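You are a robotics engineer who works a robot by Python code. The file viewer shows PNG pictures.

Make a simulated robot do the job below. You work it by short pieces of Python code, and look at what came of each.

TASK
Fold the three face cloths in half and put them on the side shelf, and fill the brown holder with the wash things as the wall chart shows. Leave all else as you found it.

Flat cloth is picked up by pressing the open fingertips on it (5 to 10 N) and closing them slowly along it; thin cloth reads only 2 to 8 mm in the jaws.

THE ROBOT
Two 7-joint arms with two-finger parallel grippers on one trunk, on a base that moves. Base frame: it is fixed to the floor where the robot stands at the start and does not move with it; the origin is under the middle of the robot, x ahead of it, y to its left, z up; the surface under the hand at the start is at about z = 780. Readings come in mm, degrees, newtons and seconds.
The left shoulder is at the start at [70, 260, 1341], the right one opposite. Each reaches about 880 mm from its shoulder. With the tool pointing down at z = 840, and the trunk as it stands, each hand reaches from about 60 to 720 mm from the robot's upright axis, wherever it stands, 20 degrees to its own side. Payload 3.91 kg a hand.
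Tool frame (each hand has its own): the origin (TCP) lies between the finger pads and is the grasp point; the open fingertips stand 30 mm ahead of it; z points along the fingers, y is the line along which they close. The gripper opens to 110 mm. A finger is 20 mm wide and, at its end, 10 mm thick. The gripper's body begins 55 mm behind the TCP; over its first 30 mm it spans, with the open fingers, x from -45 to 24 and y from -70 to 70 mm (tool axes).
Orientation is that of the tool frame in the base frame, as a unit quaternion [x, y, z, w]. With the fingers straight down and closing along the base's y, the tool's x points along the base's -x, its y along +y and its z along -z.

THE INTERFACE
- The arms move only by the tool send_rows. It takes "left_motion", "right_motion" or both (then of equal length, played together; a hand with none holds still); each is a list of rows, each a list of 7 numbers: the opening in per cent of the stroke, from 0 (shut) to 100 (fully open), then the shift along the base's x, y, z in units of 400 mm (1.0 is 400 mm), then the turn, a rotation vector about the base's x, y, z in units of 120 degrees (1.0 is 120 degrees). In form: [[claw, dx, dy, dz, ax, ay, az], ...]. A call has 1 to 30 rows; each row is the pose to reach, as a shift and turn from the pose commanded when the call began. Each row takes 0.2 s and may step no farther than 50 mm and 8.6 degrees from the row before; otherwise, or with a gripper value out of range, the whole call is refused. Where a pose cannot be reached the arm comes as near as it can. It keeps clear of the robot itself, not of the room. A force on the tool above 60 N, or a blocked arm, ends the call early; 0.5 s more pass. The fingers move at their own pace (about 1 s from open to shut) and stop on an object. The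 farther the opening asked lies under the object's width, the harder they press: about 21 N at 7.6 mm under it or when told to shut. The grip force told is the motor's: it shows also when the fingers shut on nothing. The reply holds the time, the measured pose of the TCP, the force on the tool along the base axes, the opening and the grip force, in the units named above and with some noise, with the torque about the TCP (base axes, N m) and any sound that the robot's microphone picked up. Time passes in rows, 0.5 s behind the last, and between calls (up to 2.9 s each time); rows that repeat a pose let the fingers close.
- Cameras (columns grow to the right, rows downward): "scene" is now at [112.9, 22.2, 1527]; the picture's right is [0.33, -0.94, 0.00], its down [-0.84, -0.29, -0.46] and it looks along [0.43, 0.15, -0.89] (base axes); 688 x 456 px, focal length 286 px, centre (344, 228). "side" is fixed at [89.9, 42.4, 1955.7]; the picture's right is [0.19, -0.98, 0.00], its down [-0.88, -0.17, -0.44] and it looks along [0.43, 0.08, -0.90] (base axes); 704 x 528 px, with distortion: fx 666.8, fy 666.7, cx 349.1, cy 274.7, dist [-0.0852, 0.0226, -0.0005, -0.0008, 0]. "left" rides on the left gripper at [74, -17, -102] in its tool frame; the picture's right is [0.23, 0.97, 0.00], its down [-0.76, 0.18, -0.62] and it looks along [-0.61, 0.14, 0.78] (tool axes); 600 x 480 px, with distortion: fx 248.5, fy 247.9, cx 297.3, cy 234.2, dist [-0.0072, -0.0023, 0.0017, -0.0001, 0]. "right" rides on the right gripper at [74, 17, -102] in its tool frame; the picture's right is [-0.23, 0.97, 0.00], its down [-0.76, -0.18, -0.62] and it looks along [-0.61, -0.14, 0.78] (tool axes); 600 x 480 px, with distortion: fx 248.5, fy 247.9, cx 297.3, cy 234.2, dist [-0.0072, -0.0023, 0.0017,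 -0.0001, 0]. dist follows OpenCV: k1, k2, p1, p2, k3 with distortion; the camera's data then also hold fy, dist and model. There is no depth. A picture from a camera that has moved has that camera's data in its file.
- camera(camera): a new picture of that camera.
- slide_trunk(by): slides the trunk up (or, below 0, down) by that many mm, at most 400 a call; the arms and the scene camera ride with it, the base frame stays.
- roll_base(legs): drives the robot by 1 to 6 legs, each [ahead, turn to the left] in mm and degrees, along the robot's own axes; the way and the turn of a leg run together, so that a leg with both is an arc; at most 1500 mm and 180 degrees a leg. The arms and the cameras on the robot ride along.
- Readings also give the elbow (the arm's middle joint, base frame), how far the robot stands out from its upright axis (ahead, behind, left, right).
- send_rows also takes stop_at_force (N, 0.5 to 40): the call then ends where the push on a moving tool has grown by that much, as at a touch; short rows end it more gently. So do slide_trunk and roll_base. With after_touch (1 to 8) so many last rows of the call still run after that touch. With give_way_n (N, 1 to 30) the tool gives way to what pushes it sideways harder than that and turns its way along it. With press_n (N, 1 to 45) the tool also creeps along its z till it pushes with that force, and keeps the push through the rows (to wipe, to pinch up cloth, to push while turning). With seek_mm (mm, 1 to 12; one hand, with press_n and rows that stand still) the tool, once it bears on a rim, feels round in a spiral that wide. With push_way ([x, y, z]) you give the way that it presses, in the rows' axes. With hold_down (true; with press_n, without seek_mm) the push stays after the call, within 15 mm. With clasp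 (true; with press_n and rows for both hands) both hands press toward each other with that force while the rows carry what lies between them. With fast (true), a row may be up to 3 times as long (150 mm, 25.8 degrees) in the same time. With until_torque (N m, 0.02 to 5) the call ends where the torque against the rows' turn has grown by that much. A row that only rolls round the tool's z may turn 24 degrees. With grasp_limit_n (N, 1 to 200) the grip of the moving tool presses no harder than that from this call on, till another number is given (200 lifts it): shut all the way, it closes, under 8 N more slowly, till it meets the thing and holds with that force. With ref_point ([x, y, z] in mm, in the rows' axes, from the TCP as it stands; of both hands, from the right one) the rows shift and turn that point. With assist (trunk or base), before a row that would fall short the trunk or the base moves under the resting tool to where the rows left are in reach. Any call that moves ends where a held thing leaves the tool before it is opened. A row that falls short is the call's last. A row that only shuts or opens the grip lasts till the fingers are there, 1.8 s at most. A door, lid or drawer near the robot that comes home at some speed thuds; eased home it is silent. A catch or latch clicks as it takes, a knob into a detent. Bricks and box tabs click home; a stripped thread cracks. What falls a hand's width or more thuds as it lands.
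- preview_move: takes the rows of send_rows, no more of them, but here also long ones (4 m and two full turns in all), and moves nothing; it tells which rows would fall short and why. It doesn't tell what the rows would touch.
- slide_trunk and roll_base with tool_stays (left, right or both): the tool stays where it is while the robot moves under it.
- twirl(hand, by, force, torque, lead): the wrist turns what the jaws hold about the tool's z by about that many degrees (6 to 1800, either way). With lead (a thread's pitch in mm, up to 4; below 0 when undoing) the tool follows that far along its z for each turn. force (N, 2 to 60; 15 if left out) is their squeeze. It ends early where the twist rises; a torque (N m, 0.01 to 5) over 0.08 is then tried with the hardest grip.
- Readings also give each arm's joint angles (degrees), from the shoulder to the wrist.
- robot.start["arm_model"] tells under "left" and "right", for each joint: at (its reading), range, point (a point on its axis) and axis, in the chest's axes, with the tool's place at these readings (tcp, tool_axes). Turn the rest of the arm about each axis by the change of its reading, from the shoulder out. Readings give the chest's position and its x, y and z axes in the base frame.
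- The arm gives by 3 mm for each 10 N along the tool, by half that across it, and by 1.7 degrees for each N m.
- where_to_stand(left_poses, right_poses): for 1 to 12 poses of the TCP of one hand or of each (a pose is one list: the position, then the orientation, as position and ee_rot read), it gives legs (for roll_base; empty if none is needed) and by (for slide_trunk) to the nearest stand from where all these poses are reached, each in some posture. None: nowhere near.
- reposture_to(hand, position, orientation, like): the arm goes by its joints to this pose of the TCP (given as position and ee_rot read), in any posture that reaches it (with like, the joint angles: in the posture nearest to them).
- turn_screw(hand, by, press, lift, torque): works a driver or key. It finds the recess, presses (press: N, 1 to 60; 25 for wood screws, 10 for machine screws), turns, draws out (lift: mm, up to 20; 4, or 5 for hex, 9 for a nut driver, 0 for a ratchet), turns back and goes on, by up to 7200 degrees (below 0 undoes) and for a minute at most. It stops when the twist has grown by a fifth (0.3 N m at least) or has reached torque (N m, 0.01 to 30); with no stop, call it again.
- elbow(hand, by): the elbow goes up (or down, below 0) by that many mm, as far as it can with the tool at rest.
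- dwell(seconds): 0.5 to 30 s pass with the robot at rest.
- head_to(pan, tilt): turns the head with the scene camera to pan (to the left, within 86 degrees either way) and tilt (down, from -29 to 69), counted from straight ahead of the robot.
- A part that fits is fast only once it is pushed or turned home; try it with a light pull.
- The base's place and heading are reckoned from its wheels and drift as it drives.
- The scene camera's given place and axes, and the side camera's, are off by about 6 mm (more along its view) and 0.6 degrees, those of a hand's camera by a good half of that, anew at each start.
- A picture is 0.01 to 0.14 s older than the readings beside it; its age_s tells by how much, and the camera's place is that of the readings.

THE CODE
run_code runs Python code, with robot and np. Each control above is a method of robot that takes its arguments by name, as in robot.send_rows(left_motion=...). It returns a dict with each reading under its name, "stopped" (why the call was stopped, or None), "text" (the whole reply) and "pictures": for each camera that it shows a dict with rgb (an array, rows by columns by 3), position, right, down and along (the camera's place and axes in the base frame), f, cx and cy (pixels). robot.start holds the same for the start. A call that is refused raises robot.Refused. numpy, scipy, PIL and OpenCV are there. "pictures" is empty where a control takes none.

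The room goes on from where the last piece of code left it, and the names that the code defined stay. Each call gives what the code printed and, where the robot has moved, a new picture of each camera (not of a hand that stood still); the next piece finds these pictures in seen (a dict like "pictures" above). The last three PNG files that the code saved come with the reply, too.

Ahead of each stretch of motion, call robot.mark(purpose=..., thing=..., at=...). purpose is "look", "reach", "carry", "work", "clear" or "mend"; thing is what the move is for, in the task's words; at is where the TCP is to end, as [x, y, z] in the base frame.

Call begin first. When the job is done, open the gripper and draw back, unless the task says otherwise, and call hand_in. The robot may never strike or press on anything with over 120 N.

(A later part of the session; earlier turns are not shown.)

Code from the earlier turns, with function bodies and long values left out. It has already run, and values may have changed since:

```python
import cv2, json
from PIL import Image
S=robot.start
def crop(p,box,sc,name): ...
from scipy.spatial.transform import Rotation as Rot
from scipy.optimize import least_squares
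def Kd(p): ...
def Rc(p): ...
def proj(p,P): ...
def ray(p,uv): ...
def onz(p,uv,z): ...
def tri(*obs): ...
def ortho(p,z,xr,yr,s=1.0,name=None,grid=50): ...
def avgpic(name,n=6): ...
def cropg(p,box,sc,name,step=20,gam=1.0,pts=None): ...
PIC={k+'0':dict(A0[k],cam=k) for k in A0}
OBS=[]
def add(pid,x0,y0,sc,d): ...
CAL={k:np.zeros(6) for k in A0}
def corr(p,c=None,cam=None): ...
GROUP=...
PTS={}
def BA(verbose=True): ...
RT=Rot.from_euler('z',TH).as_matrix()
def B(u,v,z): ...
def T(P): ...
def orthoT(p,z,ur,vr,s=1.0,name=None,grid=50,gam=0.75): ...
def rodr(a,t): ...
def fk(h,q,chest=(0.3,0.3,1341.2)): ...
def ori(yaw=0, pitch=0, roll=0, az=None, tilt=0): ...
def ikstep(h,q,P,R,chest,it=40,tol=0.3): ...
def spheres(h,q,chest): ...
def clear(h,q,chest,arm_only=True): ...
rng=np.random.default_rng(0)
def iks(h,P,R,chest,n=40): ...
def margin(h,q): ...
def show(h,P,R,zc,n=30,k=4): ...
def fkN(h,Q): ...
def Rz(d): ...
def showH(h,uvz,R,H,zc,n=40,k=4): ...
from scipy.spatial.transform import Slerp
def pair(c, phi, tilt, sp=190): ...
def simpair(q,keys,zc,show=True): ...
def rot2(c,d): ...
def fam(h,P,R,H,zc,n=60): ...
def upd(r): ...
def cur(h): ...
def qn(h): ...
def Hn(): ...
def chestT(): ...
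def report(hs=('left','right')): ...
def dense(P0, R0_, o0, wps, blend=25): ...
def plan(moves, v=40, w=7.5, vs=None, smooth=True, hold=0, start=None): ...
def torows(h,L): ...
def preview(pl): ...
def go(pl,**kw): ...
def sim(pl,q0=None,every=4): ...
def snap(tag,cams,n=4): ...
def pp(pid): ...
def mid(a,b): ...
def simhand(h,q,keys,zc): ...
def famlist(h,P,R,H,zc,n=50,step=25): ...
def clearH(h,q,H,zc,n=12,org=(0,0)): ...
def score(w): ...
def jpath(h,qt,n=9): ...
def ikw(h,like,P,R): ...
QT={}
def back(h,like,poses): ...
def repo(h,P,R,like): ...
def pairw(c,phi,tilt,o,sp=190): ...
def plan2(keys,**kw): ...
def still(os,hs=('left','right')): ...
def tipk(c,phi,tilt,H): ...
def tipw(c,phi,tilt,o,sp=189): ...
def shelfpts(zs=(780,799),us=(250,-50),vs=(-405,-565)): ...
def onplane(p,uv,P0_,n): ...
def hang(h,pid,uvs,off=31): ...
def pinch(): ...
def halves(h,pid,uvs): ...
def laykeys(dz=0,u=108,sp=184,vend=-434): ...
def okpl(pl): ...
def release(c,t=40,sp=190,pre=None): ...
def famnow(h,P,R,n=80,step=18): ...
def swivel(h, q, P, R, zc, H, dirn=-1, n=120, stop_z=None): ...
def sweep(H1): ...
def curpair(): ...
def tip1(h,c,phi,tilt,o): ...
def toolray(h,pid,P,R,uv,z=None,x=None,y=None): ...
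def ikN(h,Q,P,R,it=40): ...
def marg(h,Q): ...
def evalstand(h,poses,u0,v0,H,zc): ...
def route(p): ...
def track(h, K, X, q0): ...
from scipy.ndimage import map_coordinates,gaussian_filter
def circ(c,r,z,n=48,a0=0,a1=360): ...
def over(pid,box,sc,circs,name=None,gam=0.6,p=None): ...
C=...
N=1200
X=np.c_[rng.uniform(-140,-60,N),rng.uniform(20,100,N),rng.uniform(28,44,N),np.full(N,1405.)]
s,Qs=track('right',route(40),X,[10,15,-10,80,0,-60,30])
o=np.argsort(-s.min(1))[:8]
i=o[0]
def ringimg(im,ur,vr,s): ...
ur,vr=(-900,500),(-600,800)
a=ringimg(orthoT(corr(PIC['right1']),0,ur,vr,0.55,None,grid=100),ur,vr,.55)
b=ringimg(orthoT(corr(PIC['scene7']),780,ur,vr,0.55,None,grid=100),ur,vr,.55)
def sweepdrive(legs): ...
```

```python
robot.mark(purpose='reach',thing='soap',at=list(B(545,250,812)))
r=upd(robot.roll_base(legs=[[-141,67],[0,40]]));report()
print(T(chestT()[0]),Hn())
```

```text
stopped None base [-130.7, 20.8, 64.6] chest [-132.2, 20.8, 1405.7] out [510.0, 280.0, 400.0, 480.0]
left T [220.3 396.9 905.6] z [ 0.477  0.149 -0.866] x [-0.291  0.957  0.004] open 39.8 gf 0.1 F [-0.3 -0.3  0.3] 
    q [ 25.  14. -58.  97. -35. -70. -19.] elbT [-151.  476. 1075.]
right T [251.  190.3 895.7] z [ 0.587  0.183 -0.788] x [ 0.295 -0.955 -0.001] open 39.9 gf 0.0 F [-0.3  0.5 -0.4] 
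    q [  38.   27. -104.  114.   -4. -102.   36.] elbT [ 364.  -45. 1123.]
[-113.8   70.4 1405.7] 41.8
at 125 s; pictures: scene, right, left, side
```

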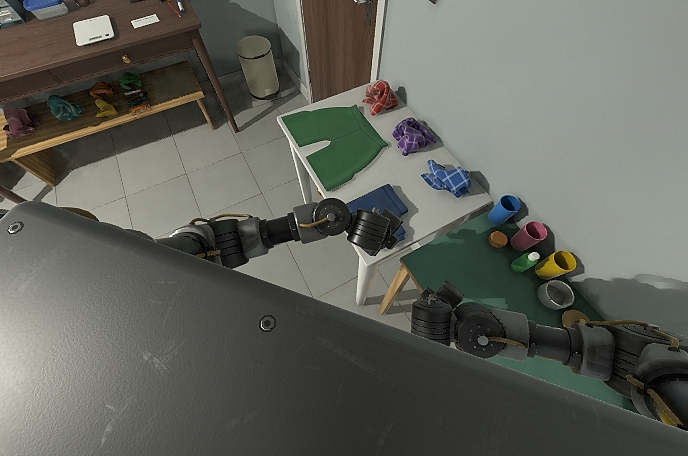

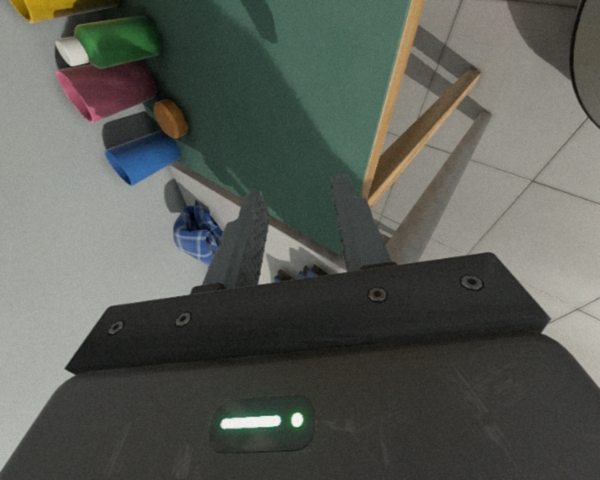

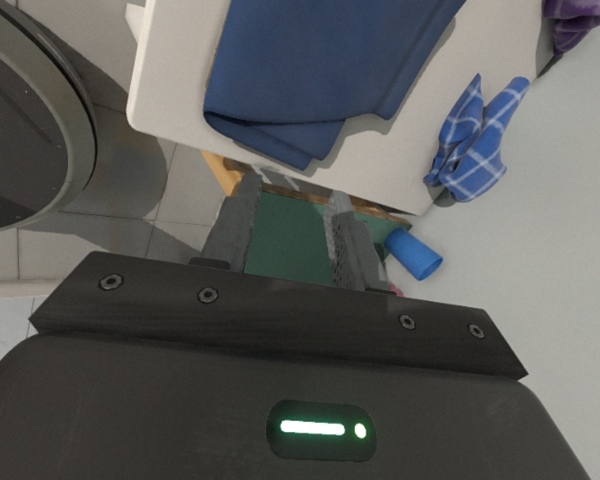

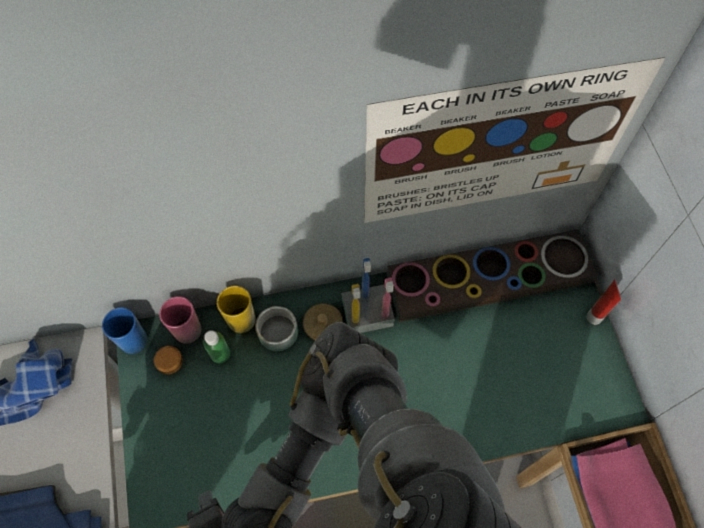

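```python
def gp(c,yaw,pit,back=12):
    # tool pose whose point 'back' mm ahead of the TCP lies at table point c
    R=ori(yaw,pit);return B(*c)-back*R[:,2],R
P,R=gp((498,252,865),8,40,22)
famnow('right',P,R,n=40)
q,e=ikw('right',[10,8,-15,90,30,-55,0],P,R);print(q.round(),e);jpath('right',q);QT['right']=q
```

```text
[ 13.  -2. -21.  80.  56. -54.  -1.] 21 [106. 147.  69.] [ 179.   16. 1043.] r 179
    [ 12. -10.  -9.  80.  53. -47. -12.] 13 [106. 147.  47.] [ 145.   47. 1048.] r 153
    [ 17.  12. -42.  81.  52. -66.  24.] 32 [106. 142. 115.] [ 248.  -30. 1054.] r 249
    [ 13. -17.   3.  81.  50. -41. -21.] 6 [106. 147.  33.] [ 120.   77. 1058.] r 143
    [ 19.  16. -48.  81.  48. -70.  34.] 36 [106. 143. 131.] [ 271.  -42. 1063.] r 275
    [ 13. -19.   6.  81.  49. -39. -24.] 4 [106. 147.  30.] [ 113.   88. 1063.] r 143
    [ 21.  19. -54.  83.  41. -73.  45.] 42 [106. 146. 145.] [ 293.  -52. 1072.] r 297
    [ 23.  22. -57.  83.  34. -75.  55.] 40 [106. 147. 156.] [ 309.  -58. 1081.] r 314
    [ 25.  24. -60.  84.  26. -76.  66.] 39 [106. 147. 166.] [ 324.  -63. 1091.] r 331
    [ 33.  29. -67.  85.  -9. -77. 104.] 38 [105. 147. 191.] [ 368.  -62. 1125.] r 373
    [ 36.  30. -69.  85. -18. -77. 114.] 38 [ 95. 147. 196.] [ 378.  -56. 1135.] r 382
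    [ 41.  30. -74.  84. -31. -75. 129.] 40 [ 84. 147. 202.] [ 391.  -42. 1150.] r 394
    [ 44.  29. -78.  83. -39. -73. 140.] 32 [ 76. 147. 206.] [ 401.  -30. 1163.] r 402
    [ 48.  29. -83.  82. -45. -71. 149.] 23 [ 69. 148. 209.] [ 409.  -17. 1176.] r 409
    [  73.   14. -132.   80.  -54.  -48. -162.] 10 [ 67. 147. 213.] [ 420.  106. 1278.] r 433
    [  77.    8. -145.   81.  -50.  -41. -151.] 2 [ 77. 148. 206.] [ 405.  141. 1299.] r 429
[ 13.  -1. -23.  80.  56. -55.   1.] 0.010202013393499566
   [251. 190. 896.] [ 0.59  0.19 -0.79] [229. 102. 110.]
   [250. 252. 904.] [ 0.51  0.24 -0.82] [246. 117. 139.]
   [262. 307. 918.] [ 0.46  0.3  -0.83] [264. 137. 152.]
   [288. 350. 934.] [ 0.44  0.37 -0.82] [283. 158. 136.]
   [327. 375. 947.] [ 0.45  0.41 -0.79] [294. 161. 122.]
   [374. 379. 951.] [ 0.5   0.42 -0.76] [254. 158. 108.]
   [422. 359. 942.] [ 0.56  0.37 -0.75] [216. 147.  95.]
   [462. 315. 918.] [ 0.61  0.25 -0.75] [187. 124.  83.]
   [484. 250. 882.] [ 0.64  0.09 -0.77] [176.  92.  73.]
at 125 s; pictures: none, as the robot has not moved
```

```python
pl=plan({'right':[(*gp((498,252,865),8,40,22),68)]},w=8);q1=sim(pl)['right'];print(okpl(pl))
c_=T(chestT()[0]);X=np.array([[c_[0],c_[1],Hn(),c_[2]]])
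K=[(T(gp((498,252,865),8,40,22)[0]),8,40),(T(gp((558,257,795),8,40,22)[0]),8,40),(T(gp((520,200,860),8,40,22)[0]),8,40)]+route(40)
for q0 in(q1,QT['right']):
    s,Qs=track('right',K,X,q0);print(s.round());print(Qs[[3,7,8,10,13,17,22],0].round())
    print([int(clearH('right',q,Hn(),c_[2],org=c_[:2])[0]) for q in Qs[:,0]])
```

```text
sim right 14 rows; end [ 26.  25. -61.  85.  22. -76.  70.] min wall,tab,body,err,marg [210. 147. 118.   0.  14.] elbT [ 444. -137. 1095.]
True
[[ 41.  42.  45.  36.  33.  15.  14.  22.   9.   1. -20.  -8.  14. -20.  -1.  21.  33.  35.  33.  24. -17.   2.  23. -38.  -7.  23.  29.  25.  26.
    5.  14.  -4.  26.  26.]]
[[  6.  41. -38.  83.   5. -51.  74.]
 [-28.  65.  -8.  48. -17. -21. 128.]
 [-15.  59. -14.  34. -14. -16. 119.]
 [-37.  61.  16.  57. -52. -46. 171.]
 [-42.  64.   9.  61. -11. -11. 101.]
 [ 33.  10. -31.  50.   9. -48.  42.]
 [-49.  69.   5.  77.  -4. -20. 109.]]
[220, 160, 198, 142, 223, 170, 114, 82, 82, 118, 82, 88, 82, 83, 81, 154, 210, 98, 117, 232, 127, 97, 98, 98, 95, 146, 147, 231, 129, 112, 141, 144, 157, 114, 112]
[[ 22.  24.  29.  34.  33.  34.  23.  22.  29.  31.  32.  19.  21.  14.  10.  -3.   3.   8.   5.   6.  22.  34.  35.  24.  14.  14.  15.  16.  29.
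   20.  25. -18.  -5.  23.]]
[[ -2.  12.   7.  83.   9. -47.  21.]
 [-15.  39.  54.  49. -12. -39.  51.]
 [ -9.  41.  49.  34.  -8. -29.  48.]
 [-20.  32.  52.  65.  14. -72.  70.]
 [-10.  34.  72.  58. -34. -39.  23.]
 [ 34. -12.  21.  47.  26. -31. -21.]
 [-11.  27.  68.  74. -38. -44.  29.]]
[220, 160, 198, 142, 223, 232, 200, 82, 82, 126, 85, 116, 83, 83, 138, 233, 206, 98, 117, 232, 238, 183, 98, 98, 177, 233, 147, 232, 238, 112, 233, 157, 144, 96, 109]
at 125 s; pictures: scene, side
```

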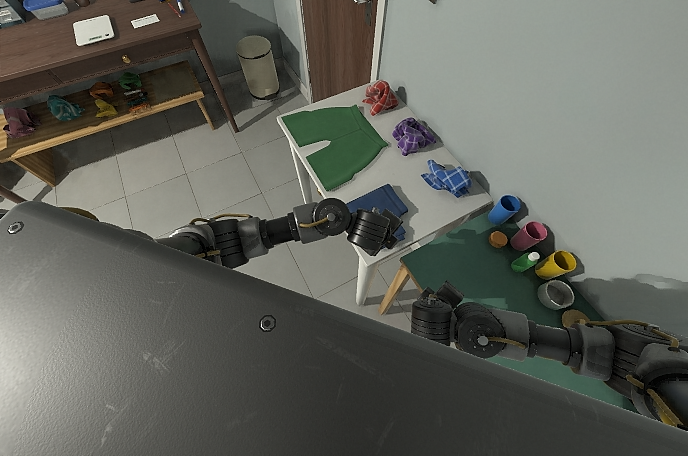

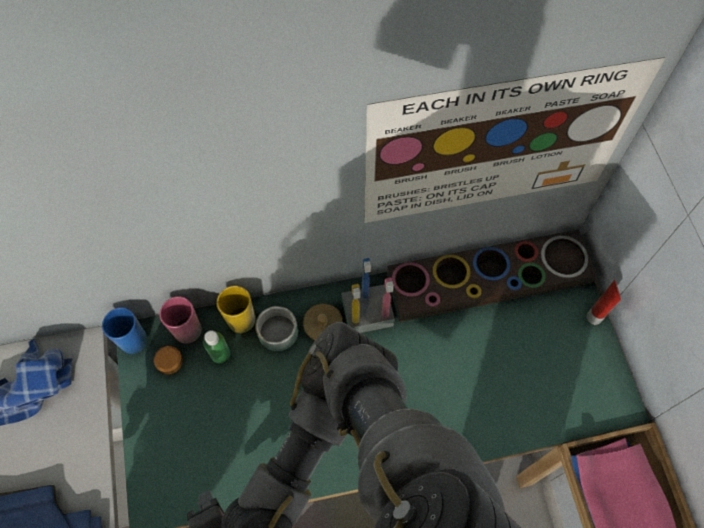

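```python
P,R=gp((498,252,865),8,40,22)
Pm=B(370,185,895);Rm=Slerp([0,1],Rot.from_matrix([cur('right')[1],R]))(0.55).as_matrix()
pl=plan({'right':[(Pm,Rm,68)]},w=8);q1=sim(pl)['right']
q,e=ikw('right',[15,8,-34,80,54,-62,15],P,R);print(q.round(),e);QT['right']=q
s,Qs=track('right',K,X,q);print(s.round())
c,Rch=chestT()
for t in np.linspace(0,1,7):
    qq=q1*(1-t)+q*t;p,Rr,pts,_=fk('right',qq,(0,0,0));print('  ',T(c+Rch@p).round(),np.array2string(T(Rch@Rr[:,2]),precision=2))
```

```text
sim right 8 rows; end [ 39.  37. -99. 108.  13. -90.  67.] min wall,tab,body,err,marg [196. 160. 117.   0.  14.] elbT [ 509. -163. 1154.]
[ 15.   7. -35.  80.  55. -62.  15.] 0.1322990243177039
[[27. 29. 36. 36. 33. 32. 22. 22. 27. 28. 29. 17. 19. 22. 21. 13. 14. 16. 16. 22. 29. 32. 33. 33. 20. 23. 29. 25. 32. 21. 25.  8. 12. 22.]]
   [370. 185. 895.] [ 0.63  0.14 -0.76]
   [376. 245. 905.] [ 0.6   0.22 -0.77]
   [391. 290. 918.] [ 0.59  0.28 -0.76]
   [415. 314. 928.] [ 0.59  0.3  -0.75]
   [443. 316. 927.] [ 0.62  0.28 -0.74]
   [469. 294. 912.] [ 0.64  0.21 -0.74]
   [484. 250. 882.] [ 0.64  0.09 -0.77]
at 125 s; pictures: none, as the robot has not moved
```

```python
robot.mark(purpose='reach',thing='soap',at=list(gp((558,257,793),8,40,22)[0]))
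if okpl(pl):
    go(pl);repo('right',P,R,QT['right']);report(['right'])
POSE={}
def snaph(tag,h='right',n=4):
    snap(tag,[h],n);POSE[h+tag]=cur(h);PIC[h+tag]['stand']=1
snaph('a')
cropg(PIC['righta'],(0,0,600,300),2.6,'a.png',gam=0.7,pts=pp('righta'));
```

```text
{"right joints allow a turn about the tool's z of": [150.0, -300.0]}
stopped None base [-130.7, 20.8, 64.6] chest [-132.8, 20.9, 1405.8] out [610.0, 280.0, 400.0, 360.0]
right T [484.3 249.1 882.2] z [ 0.638  0.092 -0.765] x [-0.758 -0.102 -0.644] open 68.9 gf 0.1 F [-0.3  0.2 -0.5] 
    q [ 15.   7. -34.  80.  55. -62.  14.] elbT [ 220.  -16. 1047.]
at 129 s; pictures: scene, right, side, a.png
```

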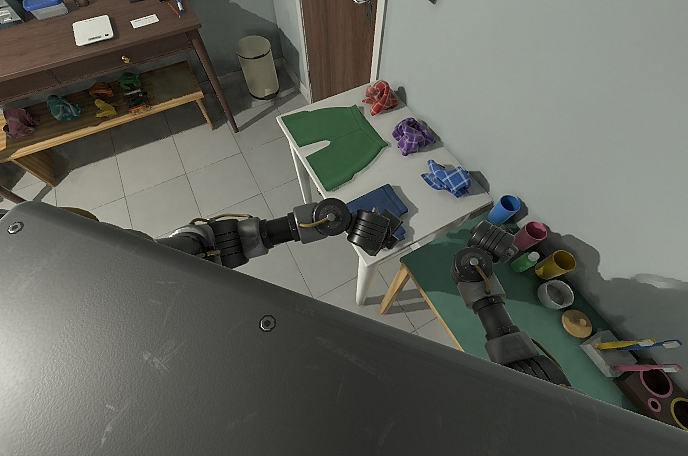

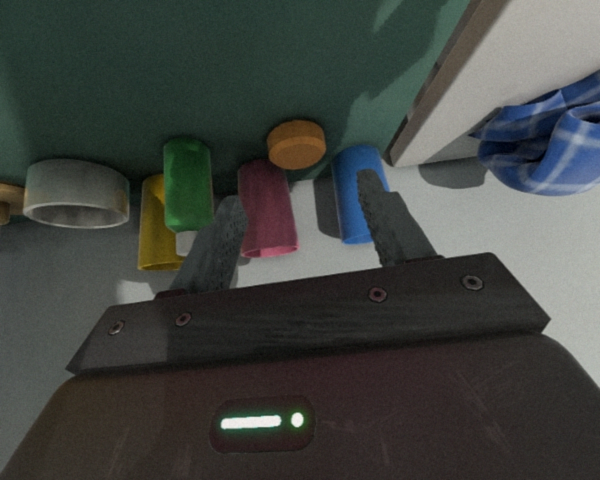

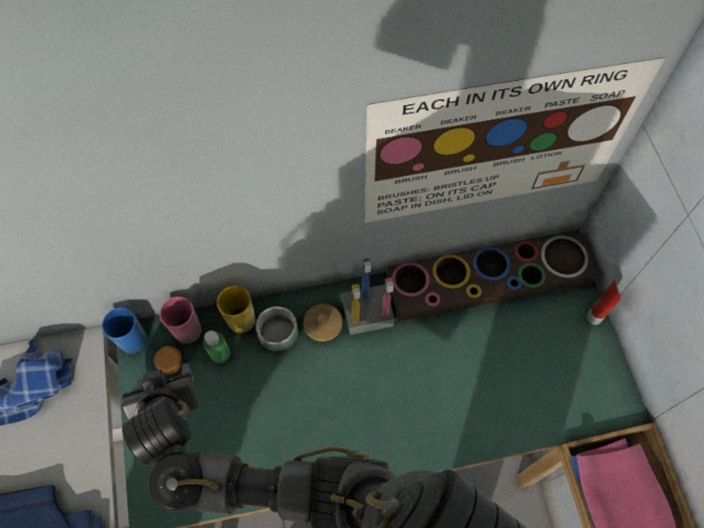

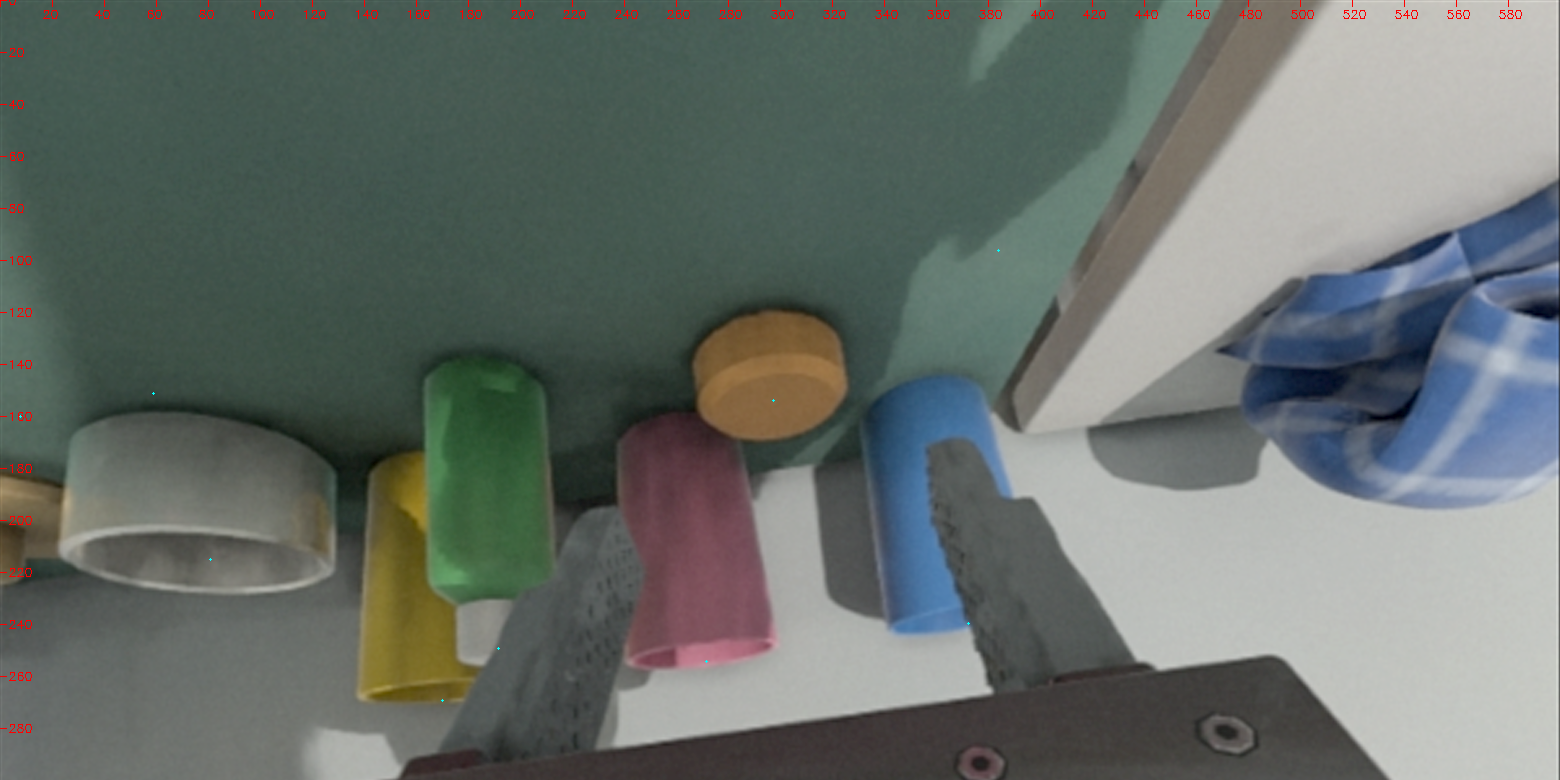

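```python
for k in PIC:
    if 'stand' not in PIC[k]: PIC[k]['stand']=0 if (k[-1] in'0123' or k.startswith('side')) else 4 if k[-1] in '46' else None
PAR={}
for c in CAL:
    for i in range(6): PAR[f'{c}{i}']=CAL[c][i]
for s_ in(1,4):
    for i in range(3): PAR[f'd{s_}_{i}']=0.
RG=['rp','ry','rb','rps','rys','rbs','rg','rr','rw']
for n in PTS: t=T(PTS[n]);PAR[n+'_u'],PAR[n+'_v'],PAR[n+'_z']=t
PAR.update(zh=815.5,r_k=30,R_k=36,r_s=8,R_s=14,r_g=20,R_g=26,r_r=16.5,R_r=22.5,r_w=40,R_w=46,zk=875,Rk=29,zd=820,Rd=37.5,rd=34,zl=790,Rl=37.5)
PAR['dish_u'],PAR['dish_v']=571,50.5
CIR={}
for n,t in zip(RG,'kkksssgrw'):
    CIR[n+'i']=(n+'_u',n+'_v','zh','r_'+t);CIR[n+'o']=(n+'_u',n+'_v','zh','R_'+t)
def pic(pid,par=None):
    par=par or PAR;p=PIC[pid];q=corr(p,np.array([par[f"{p['cam']}{i}"] for i in range(6)]))
    st=p['stand']
    if st:  # reported frame -> map frame
        M=Rz(par[f'd{st}_2']);t=np.array([par[f'd{st}_0'],par[f'd{st}_1'],0]);q['position']=M@q['position']+t
        for k in('right','down','along'): q[k]=M@q[k]
    return q
def cpts(name,ang,par=None):
    par=par or PAR;u,v,z,r=[par[k] if isinstance(k,str) else k for k in CIR[name]]
    return np.c_[u+r*np.cos(ang),v+r*np.sin(ang),np.full(len(ang),z)]@RT.T
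EDG={}
def findedges(pid,name,rng_=2.5,n=40,arc=None,mask=None,mingrad=4):
    q=pic(pid);ang=np.radians(np.linspace(*(arc or(0,360)),n,endpoint=False));uv=proj(q,cpts(name,ang));t=proj(q,cpts(name,ang+0.01))-uv
    nn=np.c_[t[:,1],-t[:,0]];nn/=np.linalg.norm(nn,axis=1)[:,None]+1e-9
    im=PIC[pid].setdefault('sm',gaussian_filter(255*(PIC[pid]['rgb']/255.)**1.0,(0.5,0.5,0)));Hh,Ww=im.shape[:2]
    s=np.arange(-rng_-0.5,rng_+0.51,0.25);X=uv[:,None]+nn[:,None]*s[None,:,None]
    pr=np.stack([map_coordinates(im[...,k],[X[...,1],X[...,0]],order=1,mode='nearest') for k in range(3)],-1)
    g=np.linalg.norm(pr[:,4:]-pr[:,:-4],axis=2);sc=s[2:-2];j=g.argmax(1);ok=(j>0)&(j<len(sc)-1)&(g.max(1)>mingrad)&(uv[:,0]>3)&(uv[:,0]<Ww-4)&(uv[:,1]>3)&(uv[:,1]<Hh-4)
    w=np.clip(g-0.75*g.max(1,keepdims=True),0,None)*(np.abs(np.arange(len(sc))[None]-j[:,None])<=4);off=(w*sc).sum(1)/(w.sum(1)+1e-9)
    if mask is not None: ok&=np.array([mask(*p) for p in uv])
    EDG[(pid,name)]=(ang[ok],(uv+nn*off[:,None])[ok],nn[ok]);return ok.sum()
TOOLOBS=[('left',(24,-53.5,-55),(90,252)),('left',(24,53.5,-55),(485,309)),('left',(10,-55,29),(198,162)),('left',(10,55,29),(388,202))]
def fit(free=None,verbose=True):
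    used=set()
    for (pid,name) in EDG: used|={k for k in CIR[name] if isinstance(k,str)}
    pn=sorted({o[1] for o in OBS})
    for n in pn: used|={n+'_u',n+'_v',n+'_z'}
    used|={f'{c}{i}' for c in CAL for i in range(6)}|{k for k in PAR if k[0]=='d' and k[1].isdigit()}
    keys=sorted(used if free is None else free);x0=np.array([PAR[k] for k in keys],float);byp={}
    for o in OBS:
        if o[1] not in RG+['dish']: byp.setdefault(o[0],[]).append(o)
    def res(x,det=False):
        par=dict(PAR);par.update(zip(keys,x));r=[];cq={};D={}
        def g(pid):
            if pid not in cq: cq[pid]=pic(pid,par)
            return cq[pid]
        for (pid,name),(ang,e,nn) in EDG.items():
            if len(ang): rr=((proj(g(pid),cpts(name,ang,par))-e)*nn).sum(1);r.append(rr/0.9);D[(pid,name)]=rr
        for pid,os in byp.items():
            P=np.array([[par[o[1]+k] for k in('_u','_v','_z')] for o in os])@RT.T;rr=(proj(g(pid),P)-np.array([o[2] for o in os])).ravel();r.append(rr/0.7);D[(pid,'pts')]=rr
        for h,X,uv in TOOLOBS:
            P,R=np.array(S[h+'_position']),Rot.from_quat(S[h+'_ee_rot']).as_matrix();rr=proj(g(h+'0'),P+R@X)[0]-uv;r.append(rr/1.0);D[(h,X)]=rr
        if det: return D
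        for c in CAL: r.append(np.array([par[f'{c}{i}'] for i in range(6)])/(np.array([4,4,6,.4,.4,.4])*(0.6 if c in('left','right') else 1)))
        r.append(np.array([(par[n+'_z']-785)/1.0 for n in GROUP['cloth']]))
        for gname in('blk','top','beak'): z=np.array([par[n+'_z'] for n in GROUP[gname]]);r.append((z-z.mean())/0.4)
        r.append(np.array([(par[k]-PAR[k])/30 for k in keys]))
        return np.concatenate(r)
    s=least_squares(res,x0,loss='cauchy',f_scale=1.0,max_nfev=25);PAR.update(zip(keys,s.x))
    for c in CAL: CAL[c]=np.array([PAR[f'{c}{i}'] for i in range(6)])
    if verbose:
        for c in CAL: print(c,np.array2string(CAL[c],precision=2))
        print({k:round(PAR[k],2) for k in keys if k[0]=='d' and k[1].isdigit()},{k:round(PAR[k],1) for k in keys if k[0] in'zrR' and not k.endswith(('_u','_v','_z'))and not k.startswith('right')})
        D=res(s.x,True);by={}
        for (pid,nm),rr in D.items(): by.setdefault(pid,[]).append(rr)
        print({p:round(float(np.median(np.abs(np.concatenate(v)))),2) for p,v in by.items()})
def showfit(pid,box,sc,names=None,name='a.png',gam=0.6,extra=None):
    q=pic(pid);pts=[proj(q,cpts(n,np.radians(np.arange(0,360,7.5)))) for n in(names or CIR)]
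    if extra is not None: pts.append(proj(q,extra))
    return cropg(PIC[pid],box,sc,name,gam=gam,pts=np.vstack(pts),step=20 if sc<5 else 10)
cropg(PIC['right0'],(40,140,580,400),3,'a.png',gam=0.55);
snap('a',['scene']);PIC['scenea']['stand']=1
showfit('scenea',(470,185,688,430),5,name='b.png',extra=list(PTS.values()));
showfit('right3',(100,10,320,250),5,name='c.png');
```

```text
at 129 s; pictures: a.png, b.png, c.png
```

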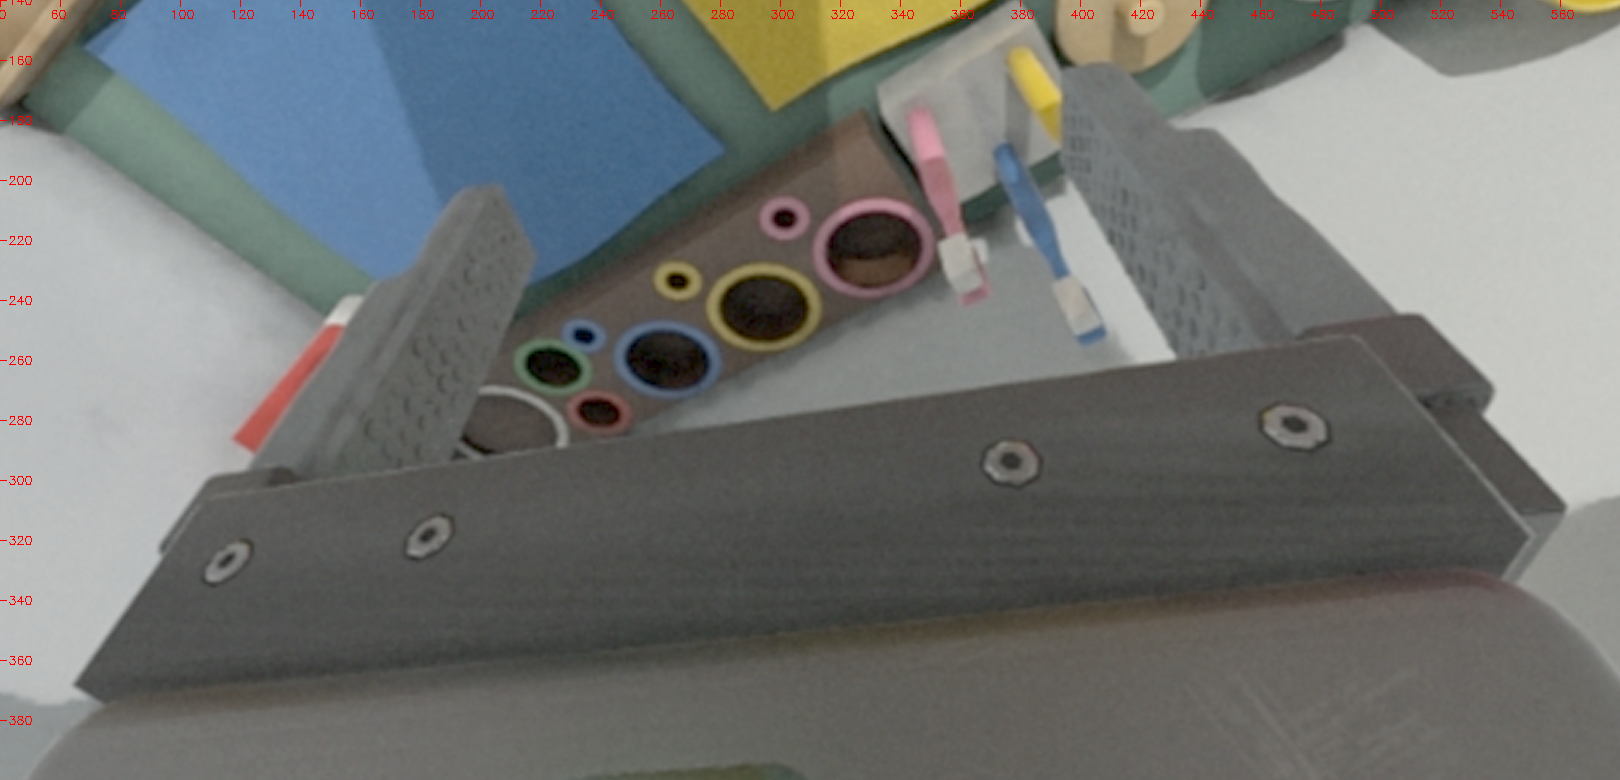

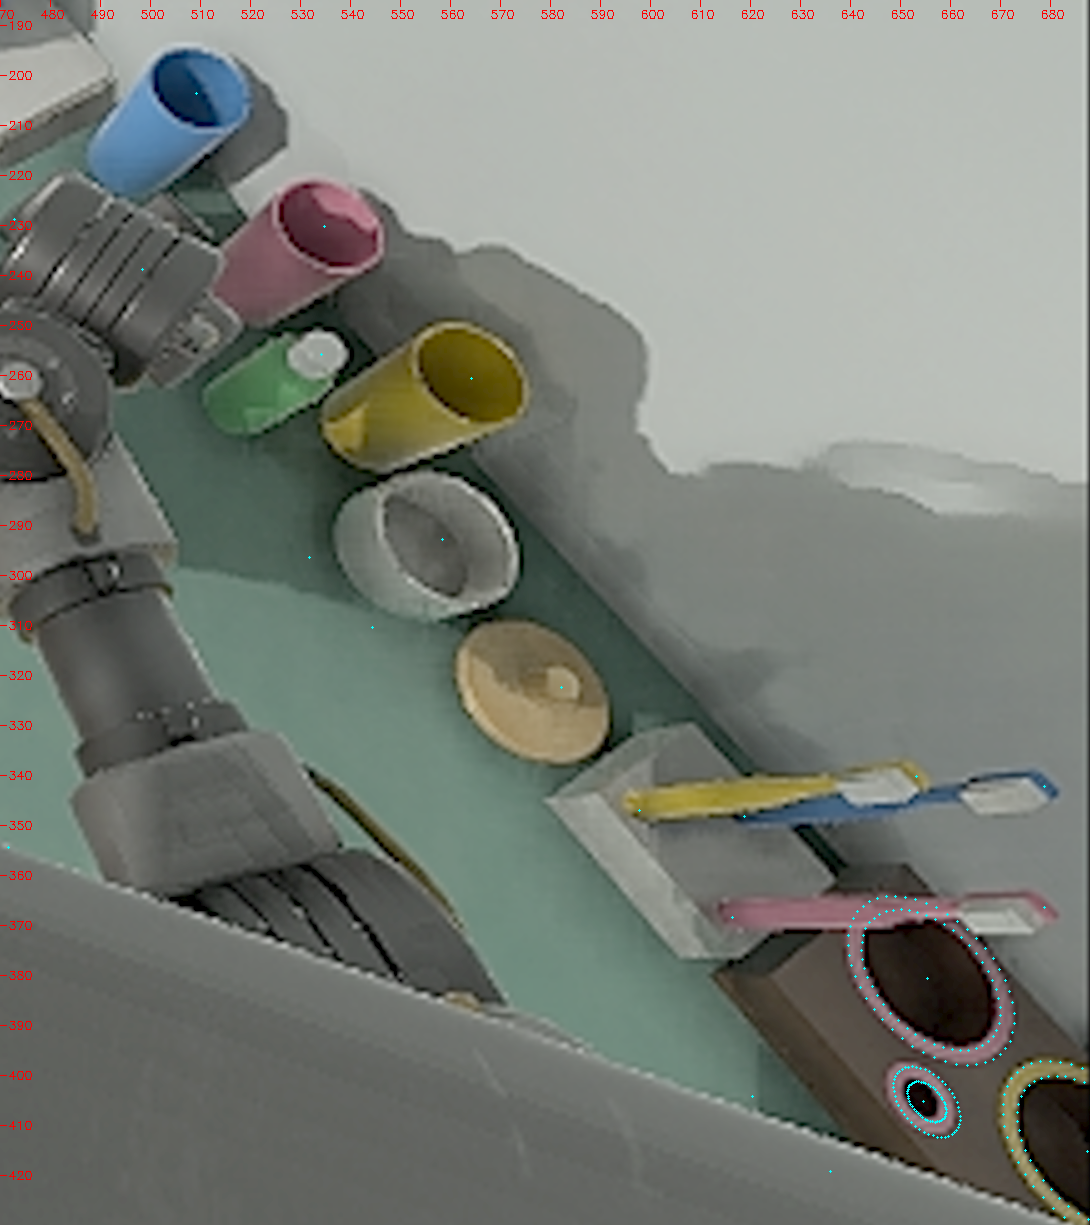

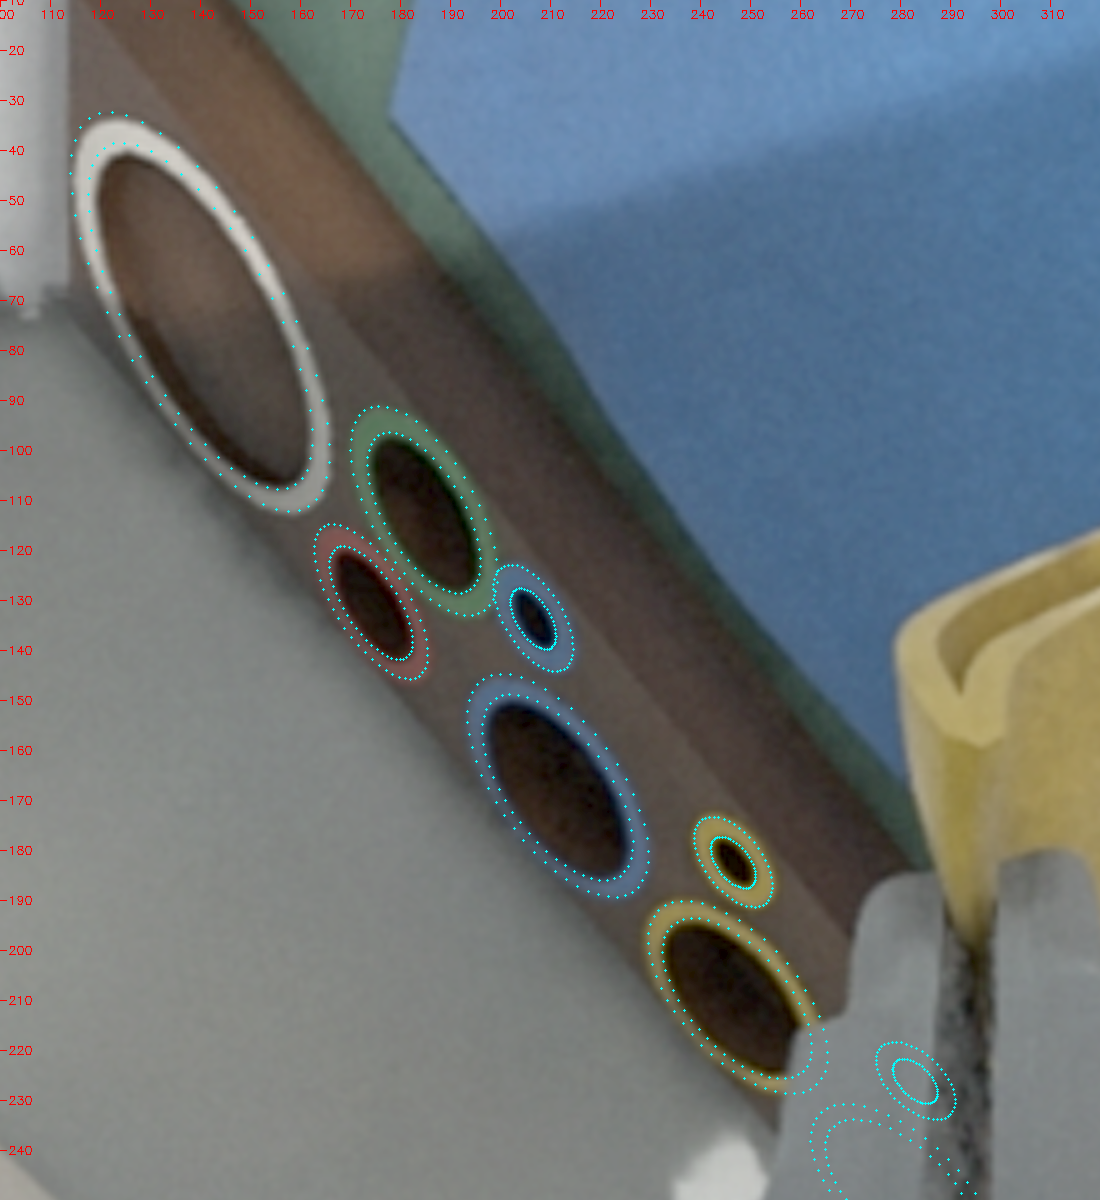

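```python
import inspect
snaph('b'); snap('b',['scene'])
from PIL import Image
Image.fromarray(PIC['rightb']['rgb']).resize((1200,960),Image.LANCZOS).save('r.png')
Image.fromarray(PIC['sceneb']['rgb']).resize((1376,912),Image.LANCZOS).save('s.png')
report(('right',))
```

```text
stopped None base [-130.7, 20.8, 64.6] chest [-132.8, 20.9, 1405.8] out [610.0, 280.0, 400.0, 360.0]
right T [484.3 249.1 882.2] z [ 0.638  0.092 -0.765] x [-0.758 -0.102 -0.644] open 68.9 gf 0.1 F [-0.3  0.2 -0.5] 
    q [ 15.   7. -34.  80.  55. -62.  14.] elbT [ 220.  -16. 1047.]
at 129 s; pictures: r.png, s.png
```

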